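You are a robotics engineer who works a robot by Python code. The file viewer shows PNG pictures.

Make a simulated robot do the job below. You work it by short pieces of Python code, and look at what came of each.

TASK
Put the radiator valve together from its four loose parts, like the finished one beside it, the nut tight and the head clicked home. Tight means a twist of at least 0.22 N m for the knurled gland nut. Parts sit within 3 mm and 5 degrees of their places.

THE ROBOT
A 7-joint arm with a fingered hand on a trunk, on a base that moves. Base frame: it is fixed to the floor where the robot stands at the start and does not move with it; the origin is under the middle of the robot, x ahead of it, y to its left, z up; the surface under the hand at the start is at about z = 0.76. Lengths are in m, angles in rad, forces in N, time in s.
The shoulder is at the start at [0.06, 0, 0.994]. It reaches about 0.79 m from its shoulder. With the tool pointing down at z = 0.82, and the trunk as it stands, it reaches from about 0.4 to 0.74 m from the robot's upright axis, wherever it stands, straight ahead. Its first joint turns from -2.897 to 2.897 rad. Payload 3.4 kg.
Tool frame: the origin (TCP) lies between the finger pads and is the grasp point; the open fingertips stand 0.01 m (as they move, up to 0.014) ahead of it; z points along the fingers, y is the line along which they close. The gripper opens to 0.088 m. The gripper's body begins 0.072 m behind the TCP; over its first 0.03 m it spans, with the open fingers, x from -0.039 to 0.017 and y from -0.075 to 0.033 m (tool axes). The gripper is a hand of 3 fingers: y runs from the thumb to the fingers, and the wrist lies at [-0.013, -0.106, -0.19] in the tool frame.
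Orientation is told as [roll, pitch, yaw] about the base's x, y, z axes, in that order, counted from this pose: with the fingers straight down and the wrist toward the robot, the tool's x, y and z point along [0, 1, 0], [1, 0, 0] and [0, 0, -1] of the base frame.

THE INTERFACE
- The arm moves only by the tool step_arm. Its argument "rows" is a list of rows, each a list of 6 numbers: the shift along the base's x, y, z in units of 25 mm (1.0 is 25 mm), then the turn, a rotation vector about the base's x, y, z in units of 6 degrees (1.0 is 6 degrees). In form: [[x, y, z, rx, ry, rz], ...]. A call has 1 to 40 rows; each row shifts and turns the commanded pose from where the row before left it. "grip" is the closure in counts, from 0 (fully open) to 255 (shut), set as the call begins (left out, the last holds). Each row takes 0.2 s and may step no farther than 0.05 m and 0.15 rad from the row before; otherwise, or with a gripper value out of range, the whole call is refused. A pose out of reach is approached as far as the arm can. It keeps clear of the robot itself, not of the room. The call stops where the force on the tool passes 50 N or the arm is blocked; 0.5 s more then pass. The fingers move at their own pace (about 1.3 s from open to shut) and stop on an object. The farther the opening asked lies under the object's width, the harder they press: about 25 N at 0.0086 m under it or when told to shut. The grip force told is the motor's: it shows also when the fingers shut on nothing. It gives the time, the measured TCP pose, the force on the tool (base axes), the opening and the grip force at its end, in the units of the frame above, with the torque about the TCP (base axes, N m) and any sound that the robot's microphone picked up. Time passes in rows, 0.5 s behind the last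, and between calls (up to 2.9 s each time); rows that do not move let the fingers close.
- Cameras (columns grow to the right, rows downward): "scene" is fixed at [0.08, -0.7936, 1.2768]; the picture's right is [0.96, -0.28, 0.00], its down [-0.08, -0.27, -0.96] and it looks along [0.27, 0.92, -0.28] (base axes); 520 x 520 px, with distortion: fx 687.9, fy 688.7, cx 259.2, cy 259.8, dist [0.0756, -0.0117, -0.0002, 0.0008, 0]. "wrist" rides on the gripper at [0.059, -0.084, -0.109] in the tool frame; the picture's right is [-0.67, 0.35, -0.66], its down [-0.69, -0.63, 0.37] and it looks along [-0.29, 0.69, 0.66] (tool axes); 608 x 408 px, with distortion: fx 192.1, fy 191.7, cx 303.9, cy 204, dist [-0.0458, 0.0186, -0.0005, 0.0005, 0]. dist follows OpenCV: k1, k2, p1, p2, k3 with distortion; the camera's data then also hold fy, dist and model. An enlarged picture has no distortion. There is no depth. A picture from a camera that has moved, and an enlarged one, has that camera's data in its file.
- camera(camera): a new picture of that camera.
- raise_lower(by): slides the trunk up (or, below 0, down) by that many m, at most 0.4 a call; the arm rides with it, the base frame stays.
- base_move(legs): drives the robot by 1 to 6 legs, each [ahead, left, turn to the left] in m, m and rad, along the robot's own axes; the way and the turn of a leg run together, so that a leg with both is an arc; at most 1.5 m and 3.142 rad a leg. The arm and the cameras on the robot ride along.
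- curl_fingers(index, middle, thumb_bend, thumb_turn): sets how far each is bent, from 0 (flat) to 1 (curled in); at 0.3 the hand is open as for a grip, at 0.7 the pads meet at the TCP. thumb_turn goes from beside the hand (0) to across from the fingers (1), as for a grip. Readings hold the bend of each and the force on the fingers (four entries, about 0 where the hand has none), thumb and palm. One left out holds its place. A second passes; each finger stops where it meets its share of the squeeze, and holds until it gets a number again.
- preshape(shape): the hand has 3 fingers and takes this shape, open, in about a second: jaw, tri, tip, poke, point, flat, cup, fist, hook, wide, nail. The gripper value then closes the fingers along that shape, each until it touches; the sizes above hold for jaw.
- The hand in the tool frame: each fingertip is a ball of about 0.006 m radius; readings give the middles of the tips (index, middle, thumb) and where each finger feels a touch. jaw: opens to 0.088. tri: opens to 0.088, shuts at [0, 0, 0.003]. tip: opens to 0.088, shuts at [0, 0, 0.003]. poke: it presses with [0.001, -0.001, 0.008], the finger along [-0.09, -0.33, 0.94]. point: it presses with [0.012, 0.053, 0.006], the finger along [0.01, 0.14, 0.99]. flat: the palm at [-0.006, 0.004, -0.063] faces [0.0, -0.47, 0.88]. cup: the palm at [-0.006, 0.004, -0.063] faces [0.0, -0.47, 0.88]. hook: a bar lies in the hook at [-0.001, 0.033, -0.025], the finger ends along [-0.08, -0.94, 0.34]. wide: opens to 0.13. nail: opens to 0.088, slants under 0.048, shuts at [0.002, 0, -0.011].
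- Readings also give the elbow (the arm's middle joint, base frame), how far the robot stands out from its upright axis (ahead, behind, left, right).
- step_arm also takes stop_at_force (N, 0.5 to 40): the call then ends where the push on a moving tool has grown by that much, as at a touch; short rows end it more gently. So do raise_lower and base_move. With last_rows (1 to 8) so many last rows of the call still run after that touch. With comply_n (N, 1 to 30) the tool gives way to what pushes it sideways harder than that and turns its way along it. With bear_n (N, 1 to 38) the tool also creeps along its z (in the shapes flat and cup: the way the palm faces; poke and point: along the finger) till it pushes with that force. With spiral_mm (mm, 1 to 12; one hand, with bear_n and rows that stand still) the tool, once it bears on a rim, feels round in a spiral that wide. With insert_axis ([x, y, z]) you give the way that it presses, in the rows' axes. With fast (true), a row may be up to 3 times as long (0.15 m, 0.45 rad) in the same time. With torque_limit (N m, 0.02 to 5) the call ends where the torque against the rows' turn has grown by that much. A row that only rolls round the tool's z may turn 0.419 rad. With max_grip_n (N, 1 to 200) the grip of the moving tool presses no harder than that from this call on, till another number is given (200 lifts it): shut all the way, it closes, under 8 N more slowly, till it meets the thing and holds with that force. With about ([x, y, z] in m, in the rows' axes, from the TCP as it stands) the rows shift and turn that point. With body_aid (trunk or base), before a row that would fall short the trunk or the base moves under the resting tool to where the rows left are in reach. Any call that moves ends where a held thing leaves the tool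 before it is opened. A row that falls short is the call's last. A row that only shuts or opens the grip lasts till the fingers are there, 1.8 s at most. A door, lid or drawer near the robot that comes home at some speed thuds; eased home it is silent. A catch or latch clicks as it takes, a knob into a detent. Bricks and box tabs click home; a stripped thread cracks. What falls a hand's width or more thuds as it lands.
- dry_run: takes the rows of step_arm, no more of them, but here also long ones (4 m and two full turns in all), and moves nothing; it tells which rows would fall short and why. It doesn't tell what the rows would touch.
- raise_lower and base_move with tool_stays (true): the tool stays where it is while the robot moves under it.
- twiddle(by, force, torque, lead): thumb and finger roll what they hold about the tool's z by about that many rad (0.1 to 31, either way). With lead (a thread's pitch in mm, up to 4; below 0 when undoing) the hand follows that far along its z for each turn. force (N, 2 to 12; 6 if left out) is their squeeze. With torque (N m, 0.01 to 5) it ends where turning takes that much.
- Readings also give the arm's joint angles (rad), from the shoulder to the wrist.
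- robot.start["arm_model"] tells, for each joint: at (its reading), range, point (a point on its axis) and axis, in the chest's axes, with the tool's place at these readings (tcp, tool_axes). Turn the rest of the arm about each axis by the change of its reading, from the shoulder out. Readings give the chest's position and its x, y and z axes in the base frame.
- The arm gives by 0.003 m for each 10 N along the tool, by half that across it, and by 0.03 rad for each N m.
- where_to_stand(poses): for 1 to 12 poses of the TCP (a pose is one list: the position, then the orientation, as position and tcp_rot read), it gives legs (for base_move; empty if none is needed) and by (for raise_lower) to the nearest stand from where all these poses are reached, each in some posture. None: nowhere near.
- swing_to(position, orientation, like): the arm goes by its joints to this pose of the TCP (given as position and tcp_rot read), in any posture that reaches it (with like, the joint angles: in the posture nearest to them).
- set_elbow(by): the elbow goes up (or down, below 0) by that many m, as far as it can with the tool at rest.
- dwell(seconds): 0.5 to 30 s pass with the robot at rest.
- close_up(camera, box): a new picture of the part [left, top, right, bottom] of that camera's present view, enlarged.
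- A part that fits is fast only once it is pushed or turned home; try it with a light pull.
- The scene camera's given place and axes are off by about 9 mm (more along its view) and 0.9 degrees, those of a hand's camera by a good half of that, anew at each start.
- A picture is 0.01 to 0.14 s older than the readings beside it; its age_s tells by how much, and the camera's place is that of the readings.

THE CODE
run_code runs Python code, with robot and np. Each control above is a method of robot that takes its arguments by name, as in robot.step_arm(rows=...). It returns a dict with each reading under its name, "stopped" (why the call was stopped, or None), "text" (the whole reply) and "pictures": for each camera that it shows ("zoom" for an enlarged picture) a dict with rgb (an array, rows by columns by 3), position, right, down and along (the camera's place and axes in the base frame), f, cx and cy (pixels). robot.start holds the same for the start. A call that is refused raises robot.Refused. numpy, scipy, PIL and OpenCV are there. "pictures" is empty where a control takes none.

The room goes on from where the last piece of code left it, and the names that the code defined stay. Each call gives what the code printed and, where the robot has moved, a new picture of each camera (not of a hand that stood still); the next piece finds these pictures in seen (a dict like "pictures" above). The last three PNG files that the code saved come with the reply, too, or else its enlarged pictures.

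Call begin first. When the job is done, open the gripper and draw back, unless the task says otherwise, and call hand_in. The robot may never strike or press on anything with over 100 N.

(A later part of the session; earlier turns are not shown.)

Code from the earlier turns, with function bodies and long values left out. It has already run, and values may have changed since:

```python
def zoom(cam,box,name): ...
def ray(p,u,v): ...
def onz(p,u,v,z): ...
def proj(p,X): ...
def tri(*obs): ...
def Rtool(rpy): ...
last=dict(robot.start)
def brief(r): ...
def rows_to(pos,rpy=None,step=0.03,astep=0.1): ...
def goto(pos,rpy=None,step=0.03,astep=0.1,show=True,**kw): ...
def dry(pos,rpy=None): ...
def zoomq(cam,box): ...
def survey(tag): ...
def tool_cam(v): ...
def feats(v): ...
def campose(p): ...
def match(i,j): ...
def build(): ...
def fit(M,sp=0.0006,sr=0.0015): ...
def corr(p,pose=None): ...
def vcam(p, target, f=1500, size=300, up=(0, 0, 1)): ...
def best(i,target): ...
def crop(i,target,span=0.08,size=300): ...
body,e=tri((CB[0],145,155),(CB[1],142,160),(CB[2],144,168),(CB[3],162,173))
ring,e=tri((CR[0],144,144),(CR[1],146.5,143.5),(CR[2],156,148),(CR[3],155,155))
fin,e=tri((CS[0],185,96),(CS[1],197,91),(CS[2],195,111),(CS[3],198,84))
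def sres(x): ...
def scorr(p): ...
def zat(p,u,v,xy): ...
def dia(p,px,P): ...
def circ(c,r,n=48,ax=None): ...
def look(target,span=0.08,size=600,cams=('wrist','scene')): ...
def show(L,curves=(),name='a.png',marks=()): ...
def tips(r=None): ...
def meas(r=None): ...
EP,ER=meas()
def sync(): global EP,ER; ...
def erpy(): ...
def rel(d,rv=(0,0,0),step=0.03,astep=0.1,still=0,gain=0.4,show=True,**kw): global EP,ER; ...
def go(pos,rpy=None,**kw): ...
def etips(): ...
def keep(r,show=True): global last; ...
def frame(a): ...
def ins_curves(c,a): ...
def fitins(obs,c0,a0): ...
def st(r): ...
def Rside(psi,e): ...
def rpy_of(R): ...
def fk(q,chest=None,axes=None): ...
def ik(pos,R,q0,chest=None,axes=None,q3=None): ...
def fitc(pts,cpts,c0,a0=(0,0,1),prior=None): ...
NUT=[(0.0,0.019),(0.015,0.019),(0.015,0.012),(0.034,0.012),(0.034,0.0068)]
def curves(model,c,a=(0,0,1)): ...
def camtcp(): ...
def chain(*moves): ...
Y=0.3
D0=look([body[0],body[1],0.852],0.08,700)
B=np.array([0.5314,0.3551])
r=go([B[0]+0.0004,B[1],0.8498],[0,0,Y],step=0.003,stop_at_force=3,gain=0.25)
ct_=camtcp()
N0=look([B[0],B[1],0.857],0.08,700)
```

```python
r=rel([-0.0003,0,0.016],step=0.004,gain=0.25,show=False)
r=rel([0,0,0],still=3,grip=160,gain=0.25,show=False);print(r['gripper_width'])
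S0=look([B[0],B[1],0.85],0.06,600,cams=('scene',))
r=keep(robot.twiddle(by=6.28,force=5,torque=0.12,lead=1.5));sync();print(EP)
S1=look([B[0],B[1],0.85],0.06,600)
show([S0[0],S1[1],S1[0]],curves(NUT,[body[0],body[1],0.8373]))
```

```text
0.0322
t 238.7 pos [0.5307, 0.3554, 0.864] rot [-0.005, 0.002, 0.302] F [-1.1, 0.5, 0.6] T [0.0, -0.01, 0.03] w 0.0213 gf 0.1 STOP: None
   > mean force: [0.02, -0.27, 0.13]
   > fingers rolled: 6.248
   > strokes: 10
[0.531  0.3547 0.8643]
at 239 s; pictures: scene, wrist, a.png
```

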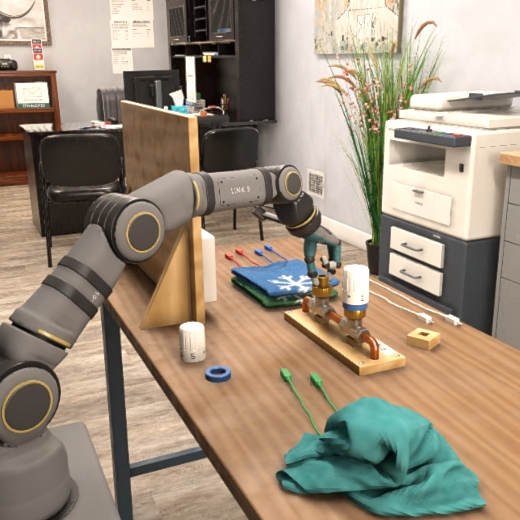

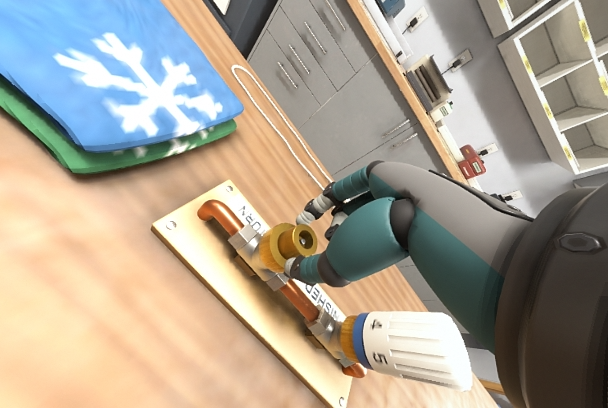

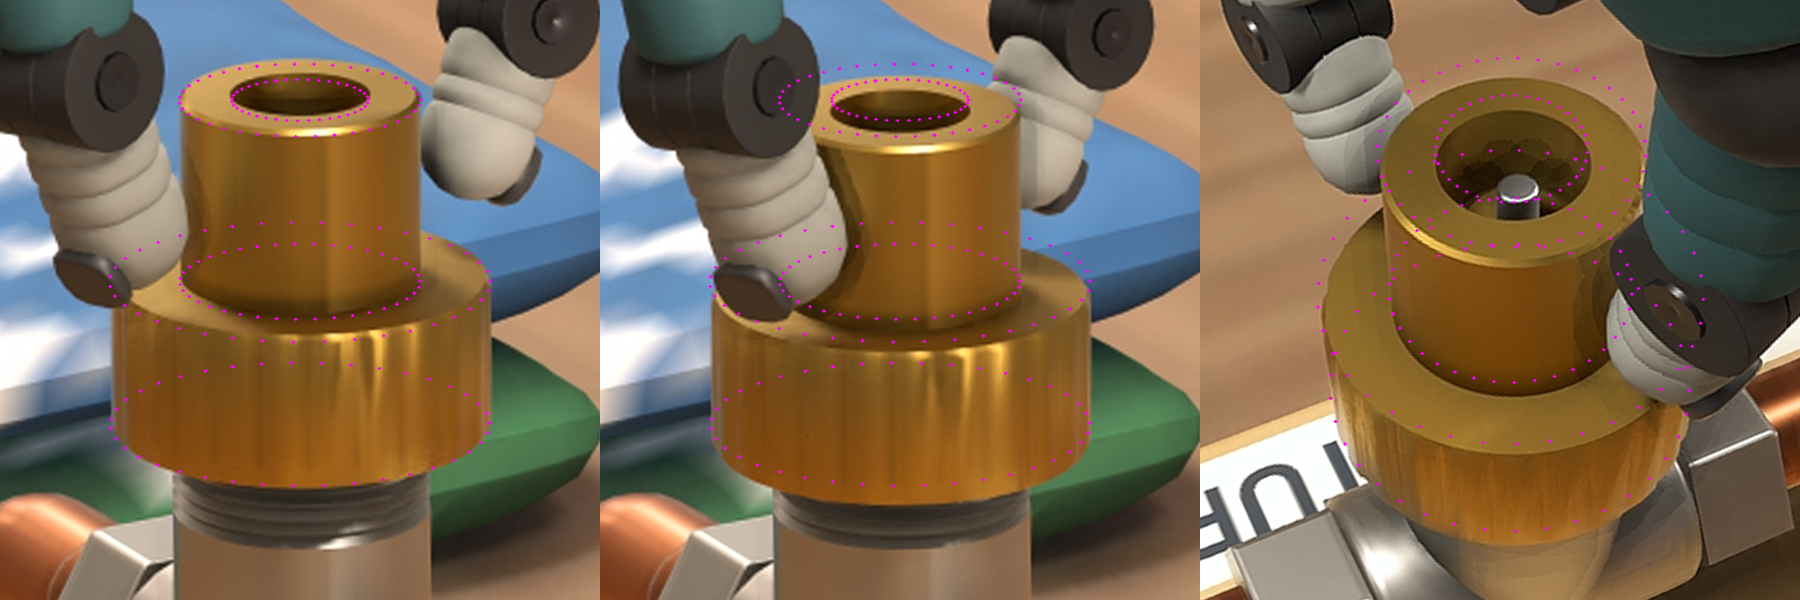

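```python
r=keep(robot.twiddle(by=9.4,force=6,torque=0.12,lead=2.0));sync();print(EP)
S2=look([B[0],B[1],0.85],0.06,600)
FS=look([fin[0],fin[1],0.85],0.06,600,cams=('scene',))
show([S2[1],FS[0],S2[0]],curves(NUT,[body[0],body[1],0.8373])+curves(NUT[:2],[fin[0],fin[1],0.8373]))
```

```text
t 269.4 pos [0.5323, 0.3543, 0.8619] rot [-0.005, 0.002, 0.302] F [0.4, -0.4, 0.0] T [0.0, -0.03, -0.01] w 0.0284 gf 0.1 STOP: None
   > mean force: [0.37, 0.07, 0.15]
   > fingers rolled: 9.355
   > strokes: 14
[0.5329 0.3554 0.8613]
at 269 s; pictures: scene, wrist, a.png
```

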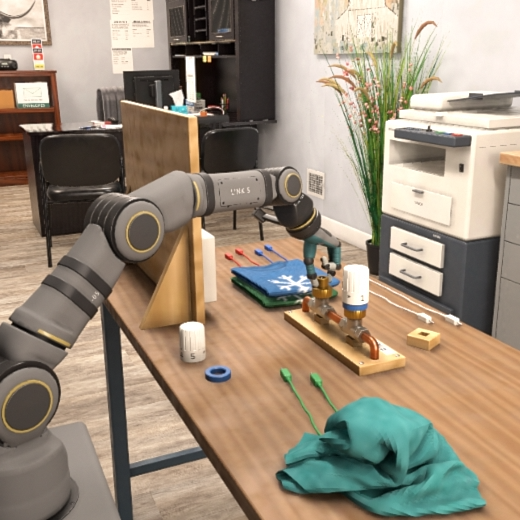

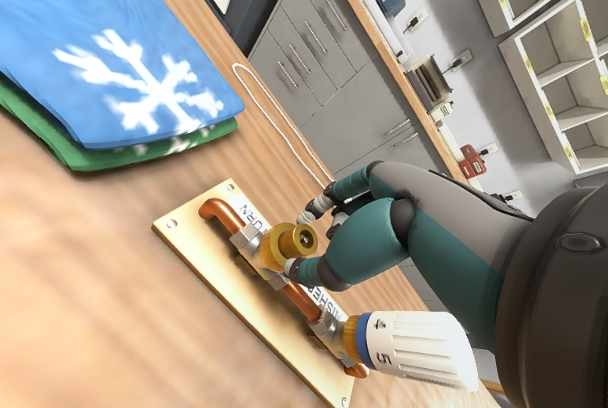

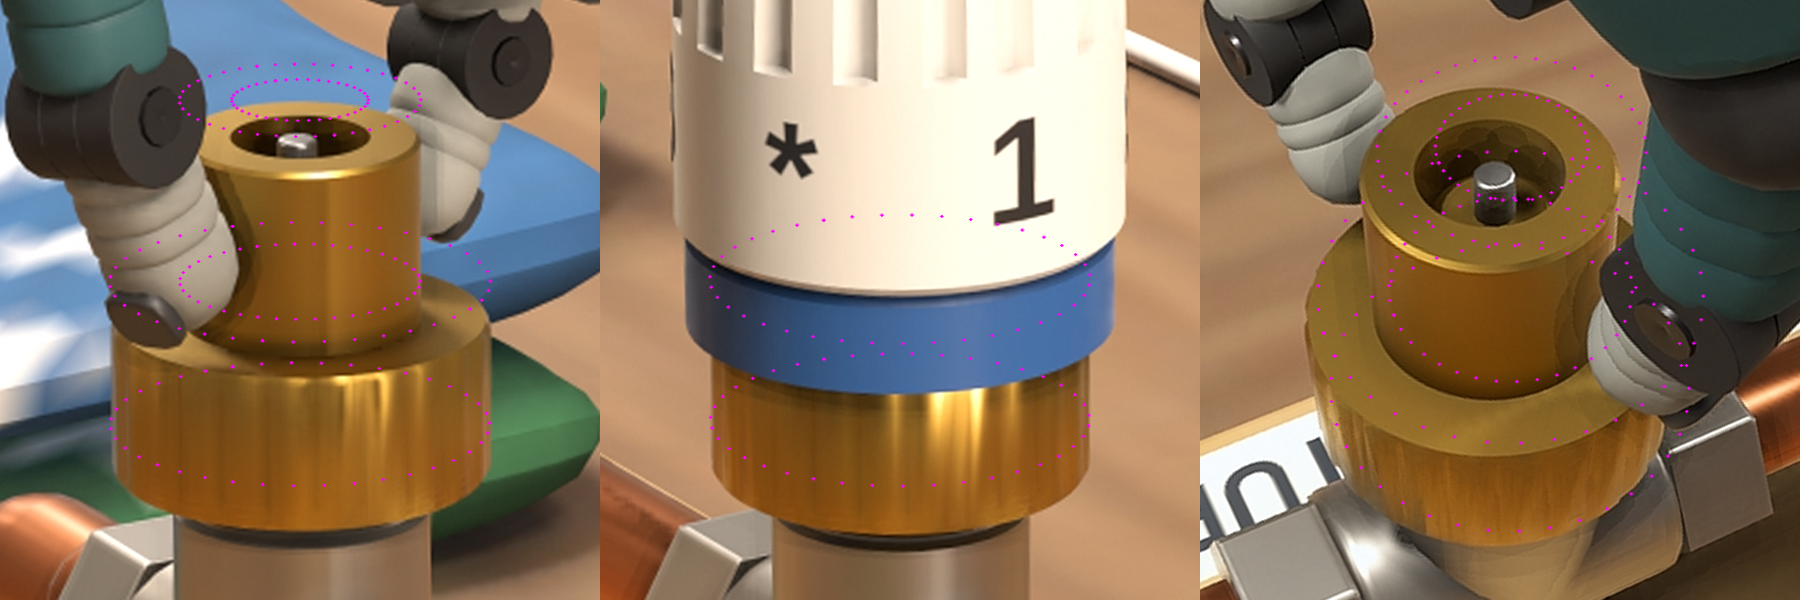

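```python
r=keep(robot.twiddle(by=4.0,force=6,torque=0.10,lead=2.0));sync();print(EP)
S3=look([B[0],B[1],0.85],0.06,600)
show([S3[1],FS[0],S3[0]],curves(NUT,[body[0],body[1],0.832])+curves(NUT[:2],[fin[0],fin[1],0.832]))
```

```text
t 288.2 pos [0.5312, 0.3541, 0.8605] rot [-0.005, 0.002, 0.302] F [-0.6, 0.4, 0.2] T [0.0, 0.0, -0.05] w 0.0249 gf 0.1 STOP: None
   > mean force: [0.23, -0.01, 0.01]
   > fingers rolled: 3.944
   > strokes: 8
[0.5312 0.3542 0.8598]
at 288 s; pictures: scene, wrist, a.png
```

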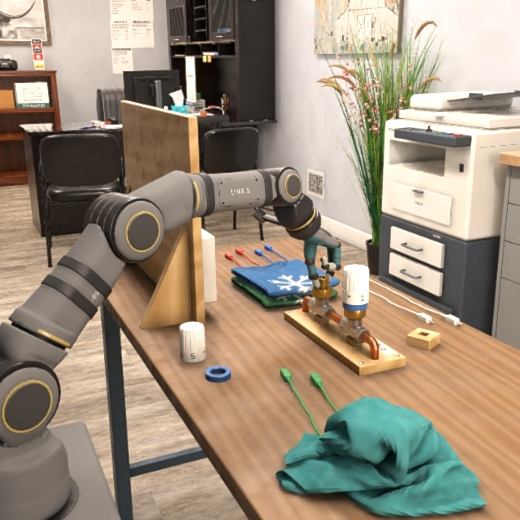

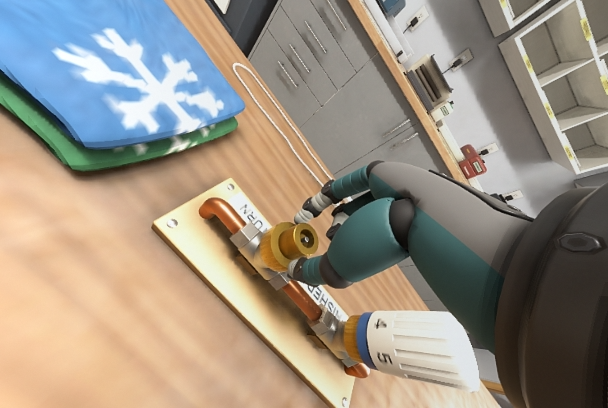

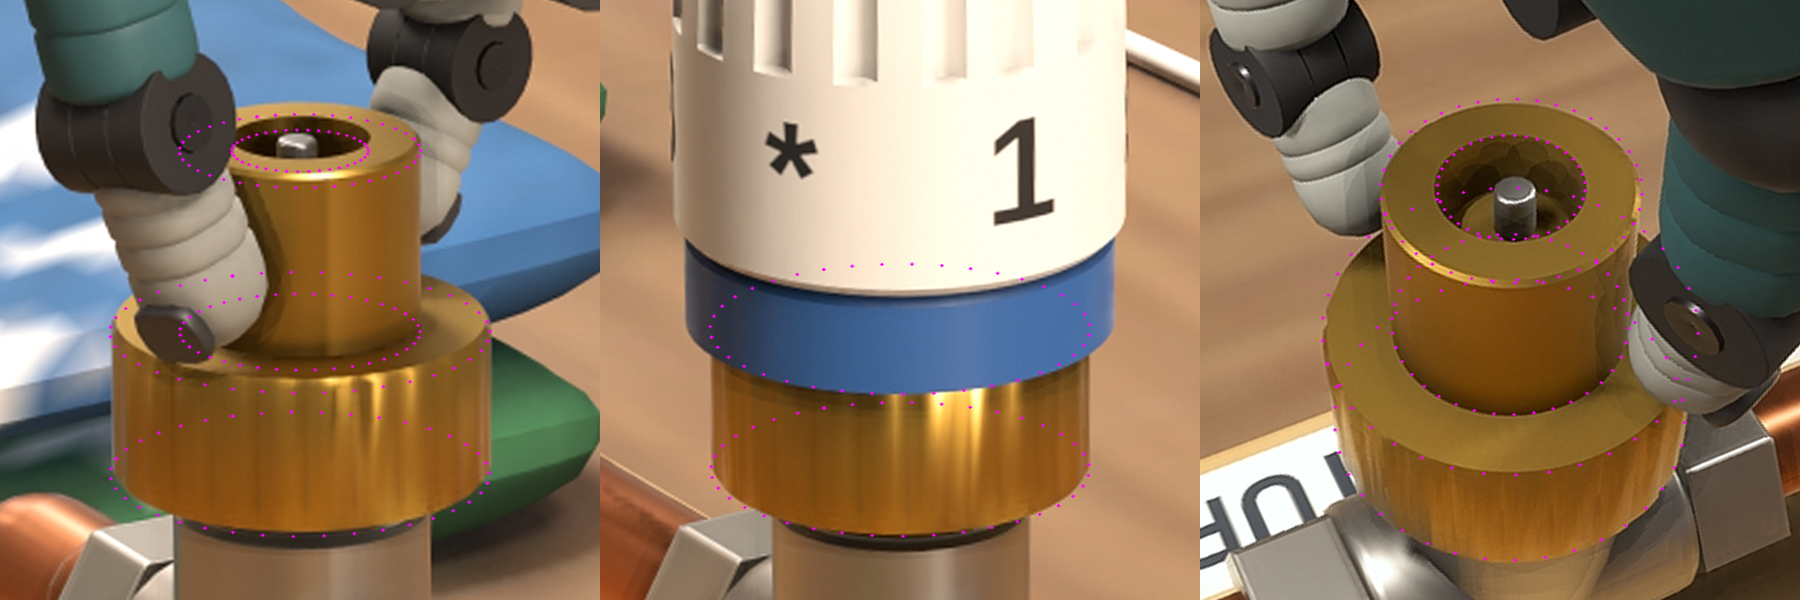

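```python
r=rel([0,0,0],still=3,grip=130,show=False,gain=0.3)
r=go([B[0],B[1],0.90],[0,0,0.4],step=0.01,show=False)
keep(robot.preshape(shape='tri'),False)
Y=0.4
r=go([B[0]+0.0004,B[1],0.875],[0,0,Y],step=0.008,grip=100,gain=0.25,show=False,still=2)
r=go([B[0]+0.0004,B[1],0.8435],[0,0,Y],step=0.004,stop_at_force=3,gain=0.25)
ct_=camtcp();N0=look([B[0],B[1],0.85],0.08,600);show(N0,curves(NUT,[ct_[0],ct_[1],0.8328]))
r=rel([0,0,0],still=6,grip=255,max_grip_n=12,gain=0.25);st(r)
dry(list(np.array(last['position'])),[0,0,-0.4])
```

```text
t 296.0 pos [0.5313, 0.3545, 0.8445] rot [0.002, -0.001, 0.4] F [-0.5, 0.5, 0.6] T [-0.01, -0.01, 0.02] w 0.0542 gf 0.1 STOP: None
   > joints allow a turn about the tool's z of: [0.873, -0.698]
   est [0.5317 0.3549 0.8435] [ 0.001  -0.0003  0.3999] meas [0.5315 0.3544 0.8436]
t 298.5 pos [0.5315, 0.3544, 0.8442] rot [0.002, -0.001, 0.398] F [0.0, -0.8, -0.7] T [-0.02, 0.05, -0.02] w 0.0305 gf 12.1 STOP: None
   > mean force: [0.71, -0.26, 0.02]
   > touch: [[0.0071, 0.0183, 0.0024], [-0.0069, 0.0165, 0.0029], [-0.0002, -0.0192, 0.0014]]
   > joints allow a turn about the tool's z of: [0.873, -0.698]
   est [0.5317 0.3548 0.8435] [ 0.0017 -0.0005  0.3997] meas [0.5317 0.3544 0.8433]
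298.5 [0.5317 0.3548 0.8435] w 0.0305 ff [5.3, 5.5, 0.0, 0.1, 10.2, 0.1] tips [0.0072, 0.0205, 0.0036] [0.0004, -0.0223, 0.0019] touch [[0.0071, 0.0183, 0.0024], [-0.0069, 0.0165, 0.0029], [-0.0002, -0.0192, 0.0014]] F [0.71, -0.26, 0.02]
every row is in reach
fingertips at the last pose, as now bent (base frame): [[0.554, 0.353, 0.84], [0.547, 0.341, 0.84], [0.51, 0.364, 0.841]]
at 299 s; pictures: scene, wrist, a.png
```

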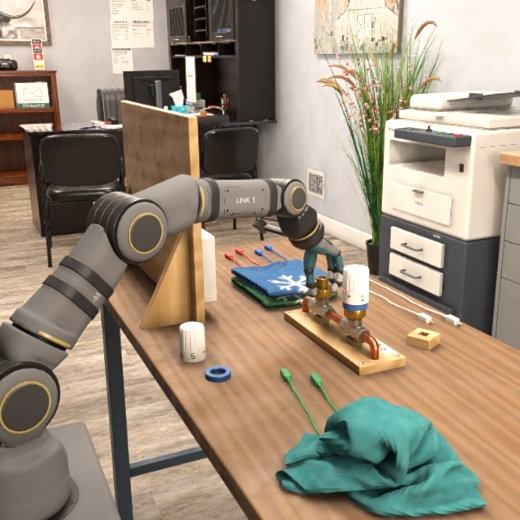

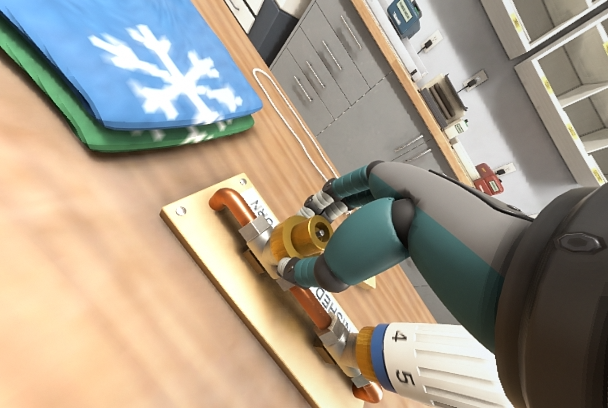

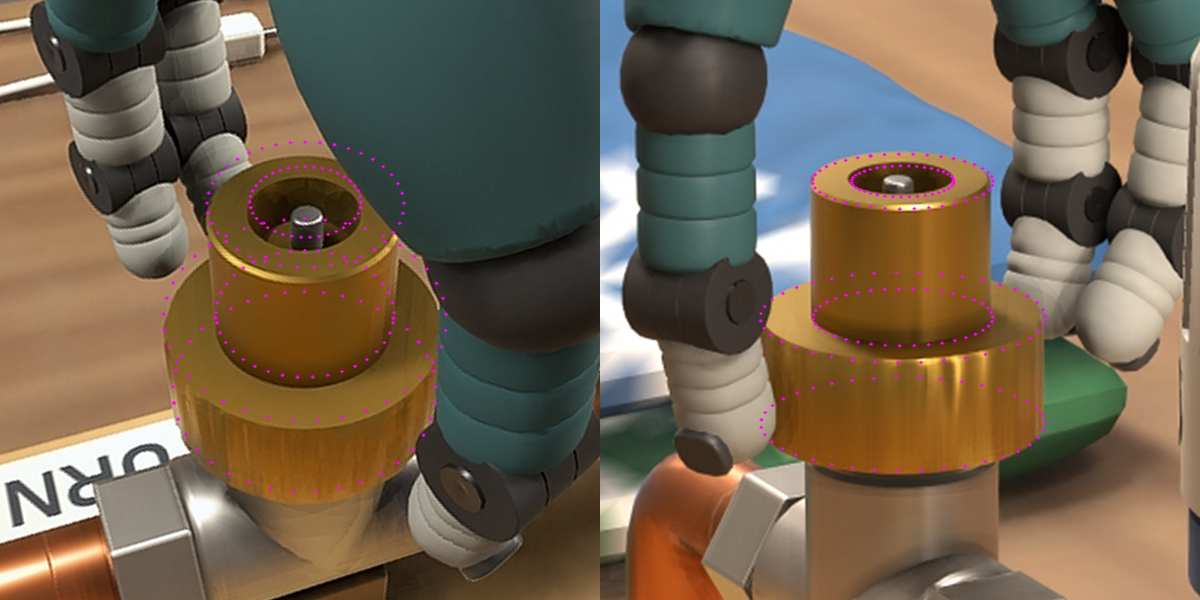

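```python
r=rel([0,0,0],still=4,grip=255,max_grip_n=22,gain=0.25,show=False);st(r)
def tz(n=4):
    return np.mean([keep(robot.dwell(seconds=0.5),False)['wrist_torque'] for i in range(n)],0)
T0=tz(6);print('zero',T0)
for i in range(12):
    r=rel([0,0,0],[0,0,-0.05],astep=0.0251,gain=0.25,show=False,torque_limit=0.3)
    t=tz(2)-T0
    print(i,'yaw',round(erpy()[2],3),'T',r['wrist_torque'],t,'F',last['mean force'],'ff',r['finger forces'],'tips',r['fingertips'])
    if r['stopped'] or t[2]>0.29: break
N0=look([B[0],B[1],0.85],0.08,600);show(N0)
```

```text
299.6 [0.532  0.3548 0.8437] w 0.0276 ff [8.5, 9.3, 0.0, 0.0, 15.9, 0.0] tips [0.0072, 0.0205, 0.0036] [0.0004, -0.0223, 0.0019] touch [[0.0069, 0.0173, 0.003], [-0.0064, 0.0175, 0.0038], [0.0004, -0.0188, 0.0021]] F [0.78, -0.77, 0.14]
zero [0.0067 0.0033 0.0133]
0 yaw 0.351 T [0.01, -0.05, 0.05] [-0.0417 -0.0233 -0.0083] F [2.38, 0.02, 1.72] ff [10.8, 10.6, 0.0, 0.0, 19.7, 0.1] tips [[0.0063, 0.0207, 0.0028], [-0.0072, 0.0195, 0.0026], [-0.0015, -0.0223, 0.0017]]
1 yaw 0.303 T [-0.01, -0.02, 0.11] [-0.0067  0.0067  0.1417] F [2.36, -0.2, 2.18] ff [11.4, 11.5, 0.0, 0.0, 21.4, 0.1] tips [[0.007, 0.02, 0.0029], [-0.0072, 0.0195, 0.0026], [-0.0015, -0.0223, 0.0017]]
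2 yaw 0.253 T [-0.01, -0.02, 0.15] [-0.0367 -0.0033  0.1767] F [0.18, -3.41, 2.44] ff [11.0, 11.3, 0.1, 0.0, 23.3, 0.0] tips [[0.0069, 0.0205, 0.0037], [-0.0072, 0.0195, 0.0026], [-0.0001, -0.022, 0.0029]]
3 yaw 0.205 T [-0.01, 0.05, 0.23] [-0.0117  0.0017  0.1867] F [-0.77, -3.1, 2.0] ff [11.2, 9.8, 0.0, 0.0, 23.2, 0.1] tips [[0.0071, 0.0195, 0.003], [-0.0069, 0.0195, 0.0031], [0.0012, -0.0223, 0.0028]]
4 yaw 0.156 T [0.02, 0.0, 0.19] [-0.0117 -0.0033  0.1867] F [0.51, -2.14, 1.3] ff [11.5, 10.3, 0.0, 0.0, 22.1, 0.1] tips [[0.0071, 0.0195, 0.003], [-0.0069, 0.0195, 0.0031], [0.0012, -0.0223, 0.0028]]
5 yaw 0.106 T [0.01, 0.02, 0.21] [-0.0217 -0.0083  0.2067] F [0.79, -2.73, 1.24] ff [11.1, 10.8, 0.0, 0.1, 22.6, 0.0] tips [[0.0071, 0.0195, 0.003], [-0.0069, 0.0195, 0.0031], [0.0006, -0.0217, 0.0013]]
6 yaw 0.058 T [-0.01, -0.03, 0.27] [-0.0017 -0.0083  0.2267] F [1.43, -2.48, 1.84] ff [11.6, 11.3, 0.0, 0.0, 22.5, 0.1] tips [[0.0071, 0.0195, 0.003], [-0.0073, 0.0194, 0.0029], [0.0006, -0.0217, 0.0013]]
7 yaw 0.008 T [0.02, -0.04, 0.25] [ 0.0033 -0.0033  0.2417] F [1.59, -2.93, 1.62] ff [11.5, 11.5, 0.0, 0.1, 22.7, 0.1] tips [[0.0071, 0.0195, 0.003], [-0.0073, 0.0194, 0.0029], [0.0006, -0.0217, 0.0013]]
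8 yaw -0.04 T [0.04, -0.01, 0.28] [-0.0217  0.0067  0.2867] F [-0.61, -4.42, 2.03] ff [11.5, 9.4, 0.0, 0.0, 22.6, 0.0] tips [[0.0067, 0.0204, 0.0039], [-0.0082, 0.019, 0.003], [0.0006, -0.0217, 0.0013]]
9 yaw -0.089 T [0.0, -0.05, 0.22] [-0.0117 -0.0233  0.1817] F [1.02, -4.14, 3.13] ff [11.9, 11.0, 0.0, 0.0, 22.2, 0.0] tips [[0.0079, 0.0198, 0.0025], [-0.0082, 0.0189, 0.0025], [0.0006, -0.0217, 0.0013]]
10 yaw -0.138 T [-0.04, -0.04, 0.28] [-0.0017 -0.0033  0.2967] F [-0.6, -4.69, 3.29] ff [11.4, 11.8, 0.1, 0.0, 24.0, 0.0] tips [[0.0079, 0.0198, 0.0025], [-0.008, 0.0205, 0.0028], [-0.0013, -0.0216, 0.0019]]
at 323 s; pictures: scene, wrist, a.png
```

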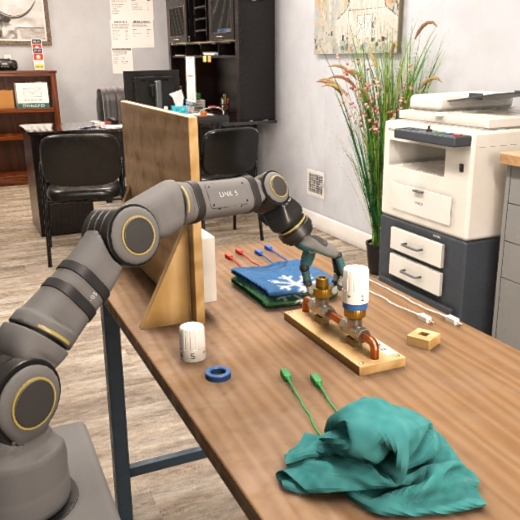

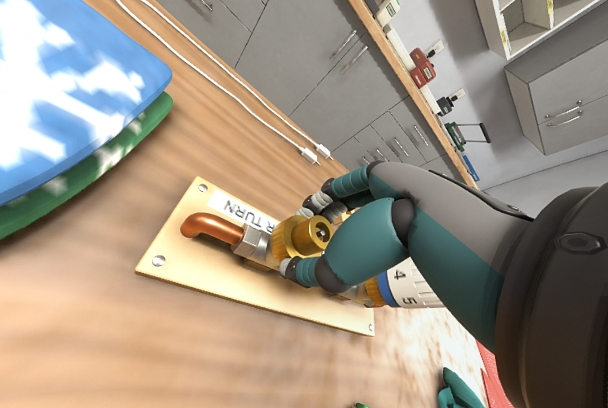

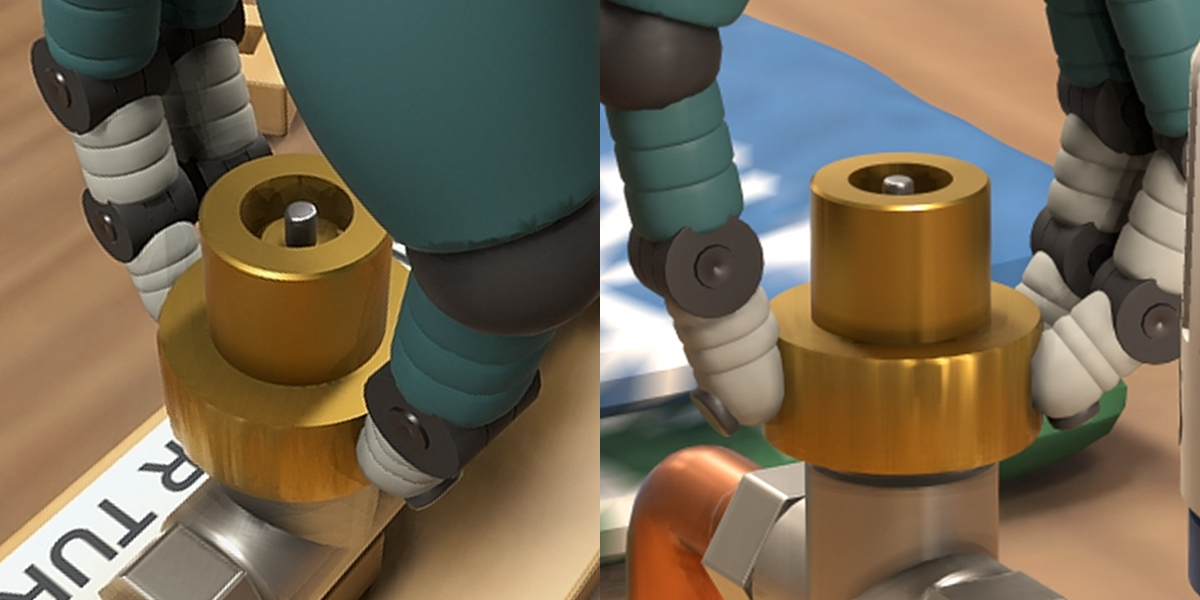

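```python
print('now',tz(6)-T0)
for i in range(5):
    r=rel([0,0,0],[0,0,-0.05],astep=0.0251,gain=0.25,show=False,torque_limit=0.25)
    t=tz(5)-T0
    print(i,'yaw',round(erpy()[2],3),'T',r['wrist_torque'],t,'F',last['mean force'],'ff',r['finger forces'],r['elbow'])
    if r['stopped'] or t[2]>0.325: break
N1=look([B[0],B[1],0.85],0.08,600);show(N1)
```

```text
now [-0.03   -0.04    0.2833]
0 yaw -0.189 T [-0.02, -0.02, 0.3] [-0.0427 -0.0233  0.2387] F [0.39, -2.54, 1.39] ff [12.4, 11.7, 0.0, 0.0, 23.5, 0.1] [0.1591, 0.1961, 1.0137]
1 yaw -0.238 T [0.01, -0.03, 0.34] [-0.0147 -0.0253  0.2747] F [0.63, -0.52, 1.78] ff [12.9, 12.1, 0.0, 0.1, 23.0, 0.1] [0.1603, 0.1995, 1.0105]
2 yaw -0.288 T [-0.01, -0.06, 0.34] [-0.0207 -0.0493  0.3307] F [-0.71, -3.71, 0.97] ff [11.5, 11.5, 0.0, 0.0, 24.1, 0.0] [0.1659, 0.2035, 1.0051]
at 336 s; pictures: scene, wrist, a.png
```

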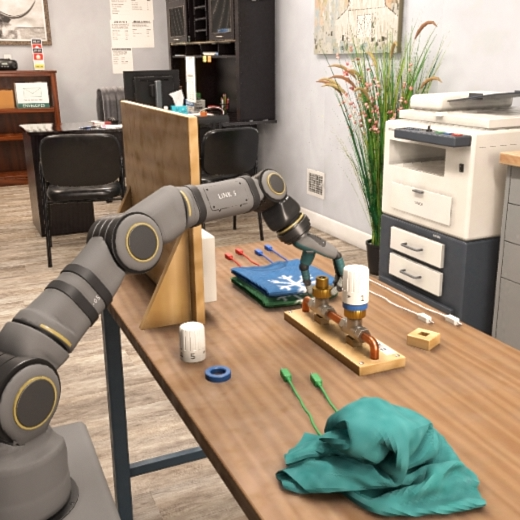

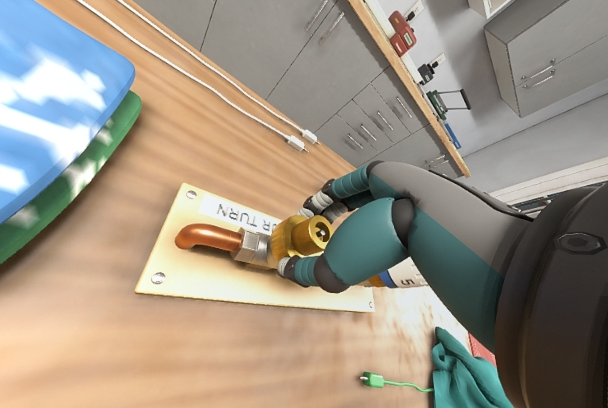

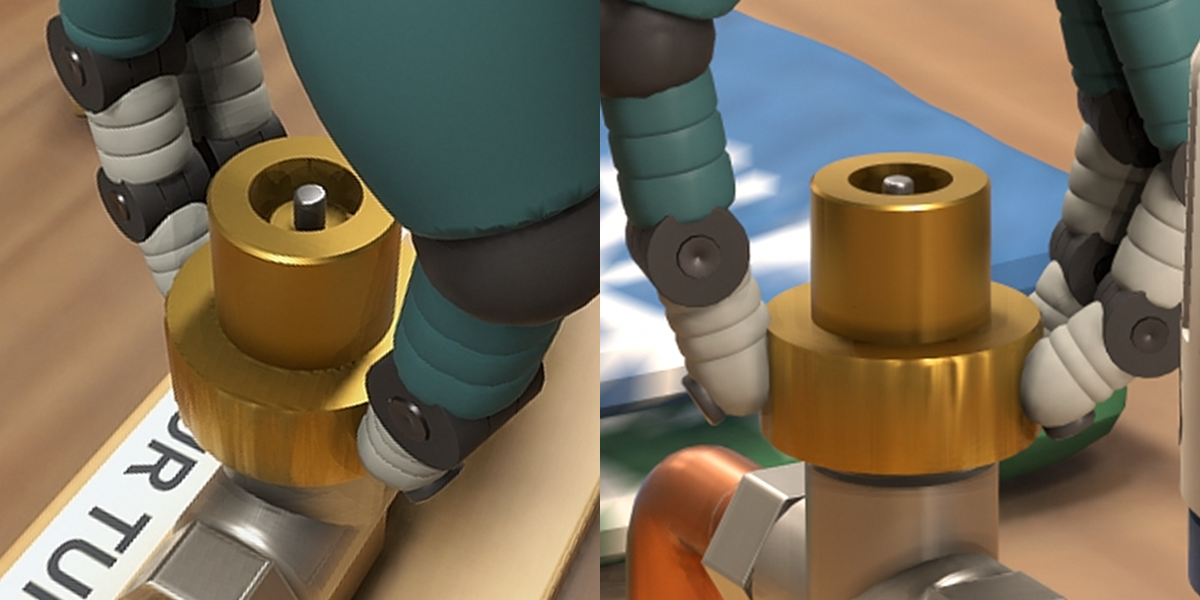

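```python
r=rel([0,0,0],still=5,grip=95,gain=0.4,show=False);st(r)
r=rel([0,0,0.05],step=0.008,stop_at_force=4,show=False)
r=go([0.48,0.33,0.92],[0,0,0.2],step=0.02,show=False)
S4=look([B[0],B[1],0.85],0.06,500,cams=('scene',));FS=look([fin[0],fin[1],0.85],0.06,500,cams=('scene',))
show([S4[0],FS[0]],curves(NUT,[body[0],body[1],0.832])+curves(NUT[:2],[fin[0],fin[1],0.832]),name='b.png')
Y=0.45
dry([ring[0],ring[1],0.771],[0,0,Y])
r=go([0.36,0.25,0.88],[0,0,Y],grip=80,show=False)
r=go([ring[0],ring[1],0.84],[0,0,Y],step=0.015,show=False)
r=go([ring[0],ring[1],0.80],[0,0,Y],step=0.01,stop_at_force=3);print(r['joint angles'],r['elbow'])
RING=[(0.0,0.0215),(0.009,0.0215),(0.0095,0.0137)]
ct_=camtcp();D0=look([ring[0],ring[1],0.775],0.09,600);show(D0,curves(RING,[ct_[0],ct_[1],0.7595+ct_[2]-EP[2]]),marks=list(etips()))
```

```text
338.8 [0.5314 0.3547 0.8434] w 0.0555 ff [0.0, 0.0, 0.0, 0.0, 0.0, 0.1] tips [0.0083, 0.0332, 0.0038] [0.0003, -0.0344, 0.003] touch None F [-0.03, -0.72, 0.15]
every row is in reach
fingertips at the last pose, as now bent (base frame): [[0.328, 0.243, 0.768], [0.336, 0.23, 0.768], [0.271, 0.207, 0.769]]
t 348.6 pos [0.3028, 0.2236, 0.8012] rot [-0.003, 0.002, 0.453] F [-0.4, -0.5, -0.1] T [-0.01, -0.02, -0.01] w 0.0613 gf 0.0 STOP: None
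   > joints allow a turn about the tool's z of: [2.793, -2.793]
   est [0.3017 0.2229 0.8008] [-0.0012  0.0005  0.4506] meas [0.3028 0.2233 0.802 ]
[-0.426, -0.307, -0.098, 2.4, -0.082, 0.405, 0.066] [-0.0404, 0.0346, 1.1202]
at 349 s; pictures: scene, wrist, b.png, a.png
```

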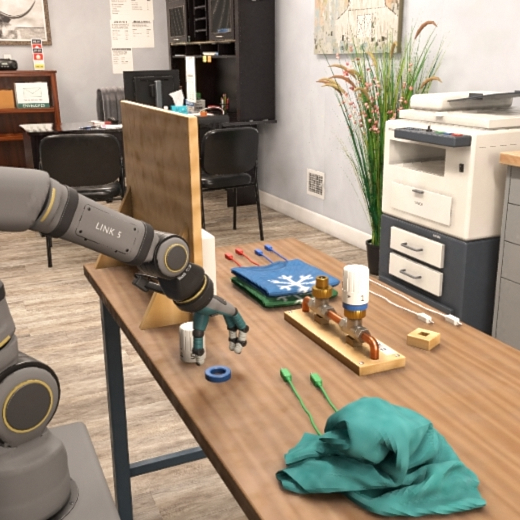

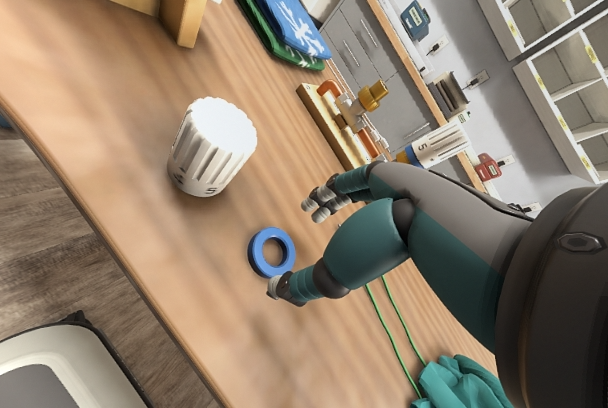

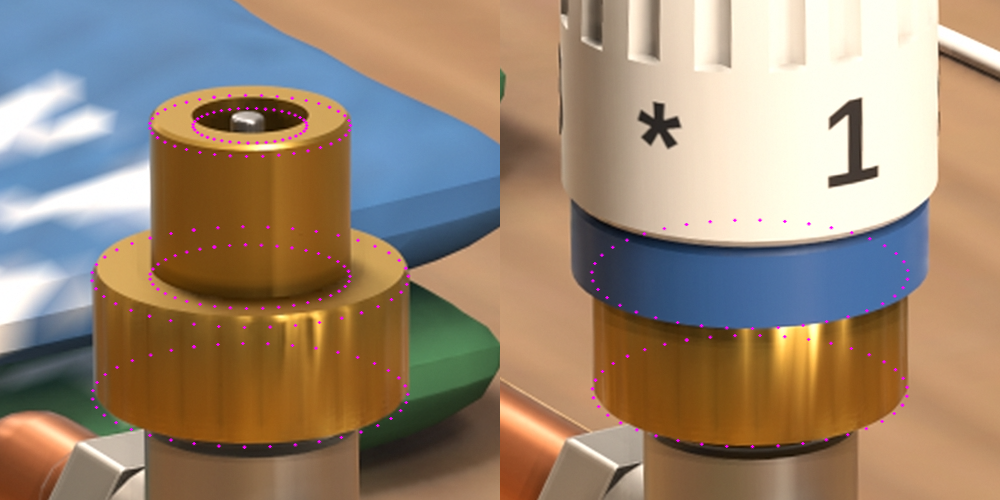

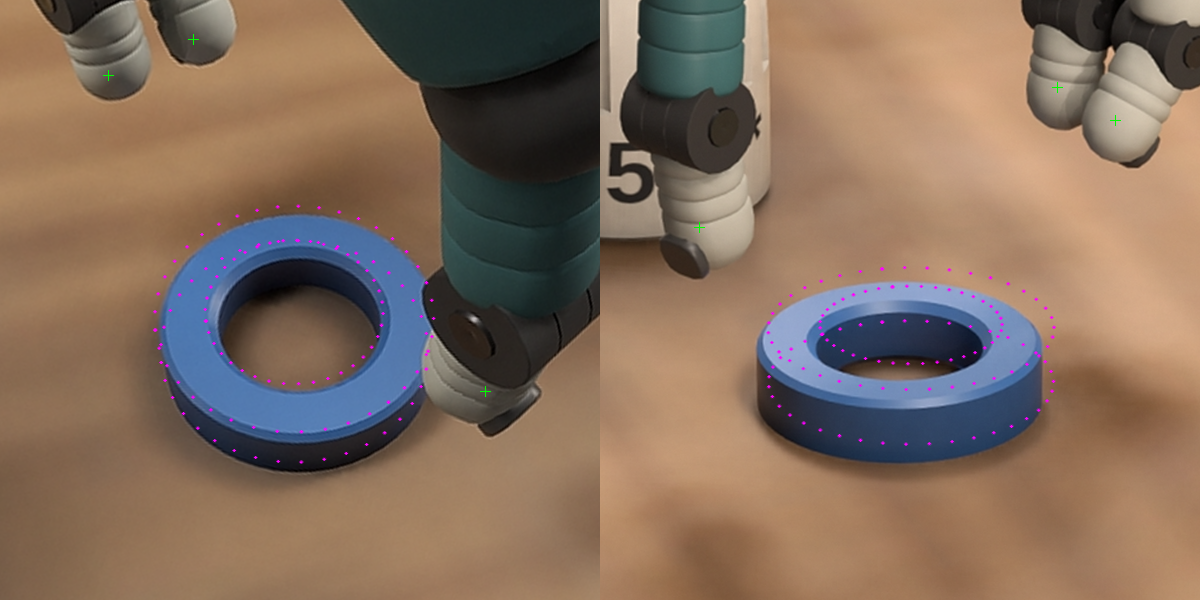

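```python
r=rel([-0.0010,-0.0004,0.776-EP[2]],step=0.006,stop_at_force=3,gain=0.25,show=False)
r=rel([0,0,-0.009],step=0.0008,stop_at_force=2.5);st(r)
r=rel([0,0,0.0006],gain=0.25,show=False)
r=rel([0,0,0],still=6,grip=255,max_grip_n=6,gain=0.25,show=False);st(r)
r=rel([0,0,0.010],step=0.002,gain=0.25,show=False);st(r)
K0=look([ring[0],ring[1],0.778],0.08,500)
r=keep(robot.dwell(seconds=8),False);st(r)
K1=look([ring[0],ring[1],0.778],0.08,500);show([K0[1],K1[1],K1[0]])
```

```text
t 352.9 pos [0.3003, 0.2215, 0.769] rot [-0.003, 0.0, 0.453] F [0.2, 0.8, 0.9] T [0.0, 0.01, 0.01] w 0.0595 gf 0.0 STOP: stopped in row 11: the force on the tool changed by as much as was asked; the commanded pose now lies on the row's line, as far along as the tool got
   > touch: [-, [-0.0104, 0.0354, 0.0103], -]
   > joints allow a turn about the tool's z of: [0.0, 0.0]
   > stopped in row 11: the force on the tool changed by as much as was asked; the commanded pose now lies on the row's line, as far along as the tool got
   est [0.3    0.2226 0.7687] [-0.0019  0.0004  0.4524] meas [0.3    0.2226 0.7687]
352.9 [0.3    0.2226 0.7687] w 0.0595 ff [0.1, 0.6, 0.1, 0.0, 0.0, 0.1] tips [0.0079, 0.0365, 0.0032] [-0.0001, -0.0378, 0.0036] touch [None, [-0.0104, 0.0354, 0.0103], None] F None
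355.9 [0.3003 0.2225 0.7699] w 0.0363 ff [3.5, 2.0, 0.0, 0.0, 5.6, 0.0] tips [0.0085, 0.0221, 0.0034] [-0.0001, -0.0277, 0.0016] touch [[0.006, 0.0184, 0.0036], [-0.0048, 0.0188, 0.0041], [-0.0003, -0.0229, 0.0015]] F [-0.06, 0.01, -0.03]
357.3 [0.3001 0.2225 0.7798] w 0.0363 ff [3.5, 2.0, 0.1, 0.0, 5.6, 0.0] tips [0.0085, 0.0221, 0.0034] [-0.0001, -0.0277, 0.0016] touch [[0.0072, 0.018, 0.0026], [-0.005, 0.0184, 0.0033], [-0.0001, -0.0234, 0.0017]] F None
365.3 [0.3001 0.2225 0.7798] w 0.0363 ff [3.6, 2.0, 0.0, 0.0, 5.7, 0.1] tips [0.0085, 0.0221, 0.0034] [0.0001, -0.027, 0.0028] touch [[0.0073, 0.0182, 0.003], [-0.0049, 0.0184, 0.0031], [0.001, -0.0238, 0.0022]] F [-0.05, -0.02, -0.16]
at 365 s; pictures: scene, wrist, a.png
```

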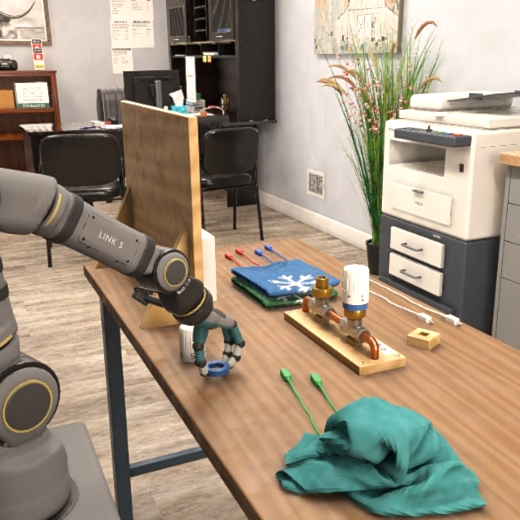

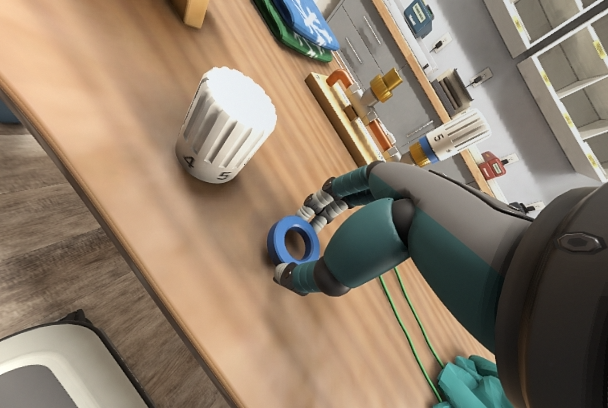

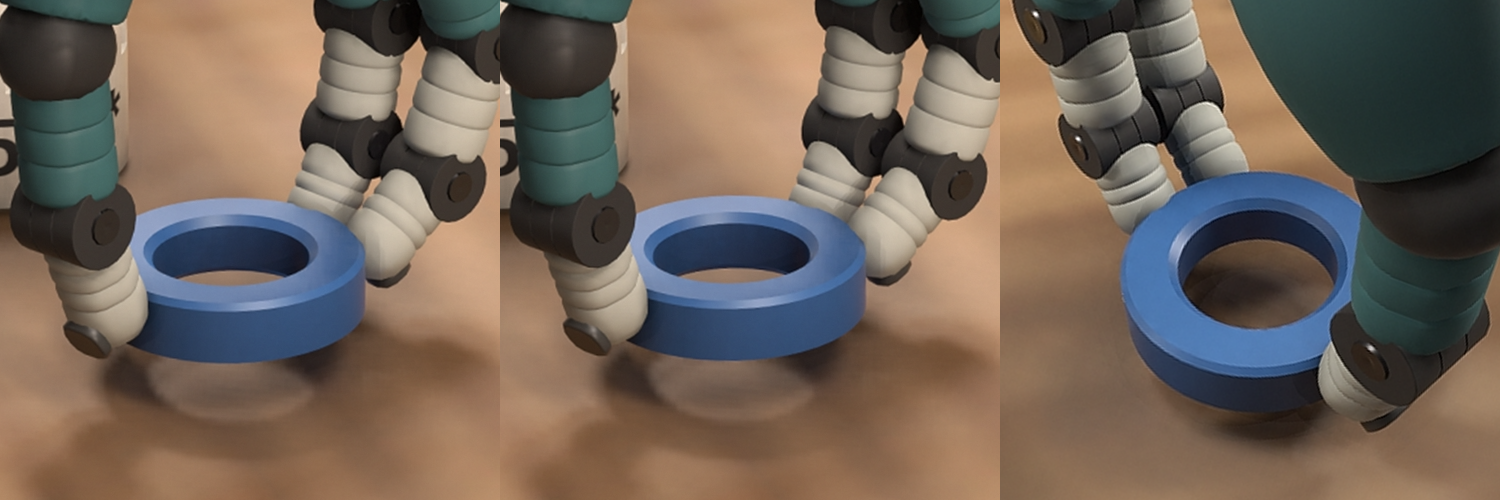

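```python
Y=0.3;o=0.002*Rtool([0,0,Y])[:,1]
r=chain(([0.32,0.225,0.85],[0,0,0.45],dict(step=0.01)),([0.45,0.32,0.90],[0,0,0.35],dict(step=0.015)),([B[0]+o[0],B[1]+o[1],0.90],[0,0,Y],dict(step=0.012)),([B[0]+o[0],B[1]+o[1],0.8825],[0,0,Y],dict(step=0.005,stop_at_force=3,gain=0.25)))
st(r)
D0=look([B[0],B[1],0.869],0.07,700);show(D0)
```

```text
374.3 [0.5334 0.3556 0.8824] w 0.0354 ff [3.9, 1.8, 0.0, 0.0, 5.7, 0.1] tips [0.0085, 0.0221, 0.0034] [0.0001, -0.027, 0.0028] touch [[0.0067, 0.0177, 0.0026], [-0.0055, 0.019, 0.0027], [0.0015, -0.023, 0.0023]] F None
at 374 s; pictures: scene, wrist, a.png
```

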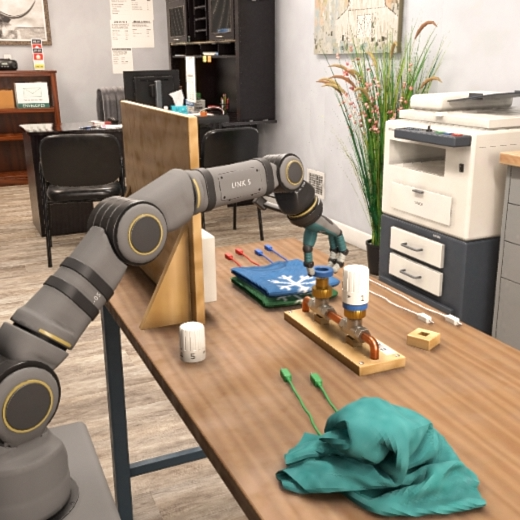

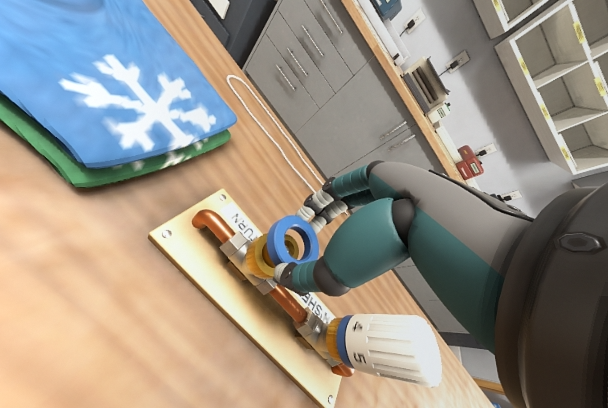

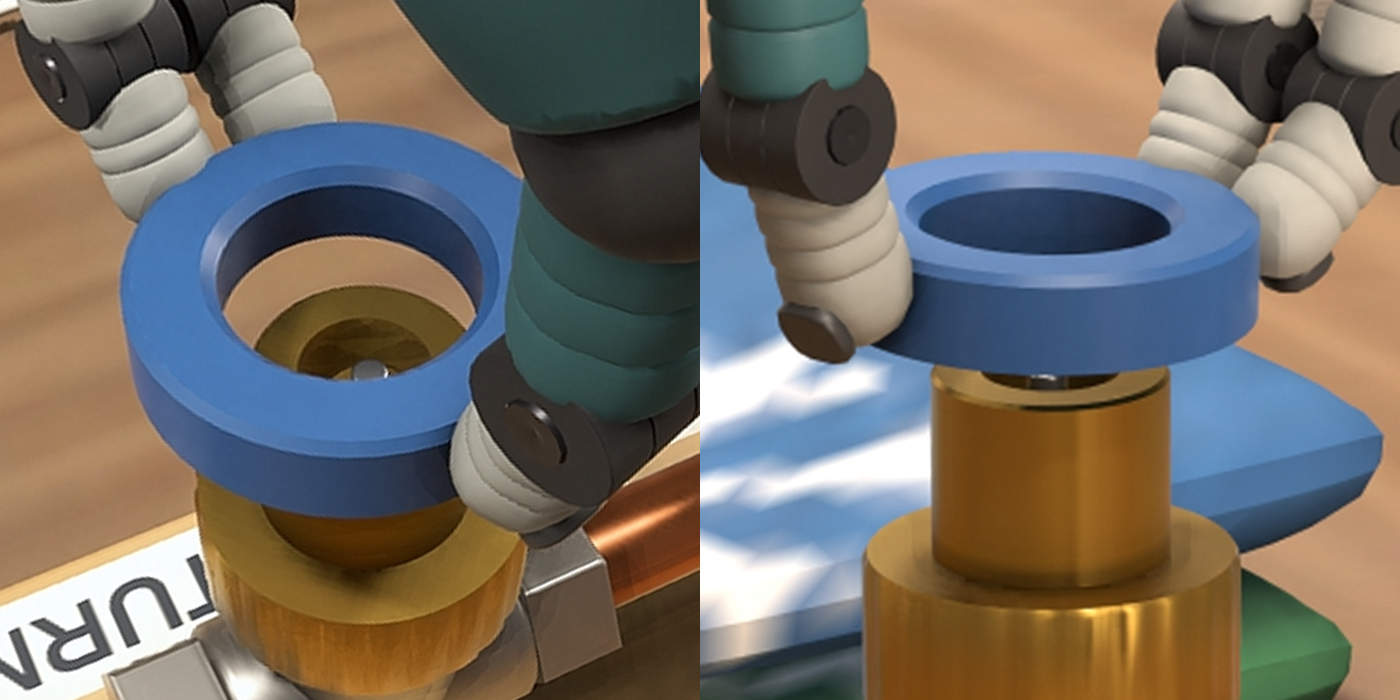

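```python
r=rel(0.0006*D0[1]['right']+0.0014*D0[0]['right']+[0,0,-0.002],gain=0.2,show=False)
r=rel([0,0,-0.026],step=0.001,stop_at_force=3,gain=0.25);st(r)
D0=look([B[0],B[1],0.855],0.07,700);show(D0)
```

```text
t 380.8 pos [0.533, 0.3553, 0.8567] rot [0.003, 0.004, 0.302] F [-0.2, 1.0, 0.1] T [0.04, -0.04, 0.01] w 0.0361 gf 6.0 STOP: stopped in row 26: the force on the tool changed by as much as was asked; the commanded pose now lies on the row's line, as far along as the tool got
   > touch: [[0.0072, 0.0179, 0.0033], [-0.0054, 0.0179, 0.003], [0.0005, -0.0231, 0.0028]]
   > joints allow a turn about the tool's z of: [0.698, -0.873]
   > stopped in row 26: the force on the tool changed by as much as was asked; the commanded pose now lies on the row's line, as far along as the tool got
   est [0.5334 0.3553 0.8578] [0.0028 0.0038 0.3014] meas [0.5334 0.3553 0.8578]
380.8 [0.5334 0.3553 0.8578] w 0.0361 ff [4.2, 2.4, 0.0, 0.1, 6.2, 0.0] tips [0.0085, 0.0221, 0.0034] [0.0013, -0.029, 0.0018] touch [[0.0072, 0.0179, 0.0033], [-0.0054, 0.0179, 0.003], [0.0005, -0.0231, 0.0028]] F None
at 381 s; pictures: scene, wrist, a.png
```

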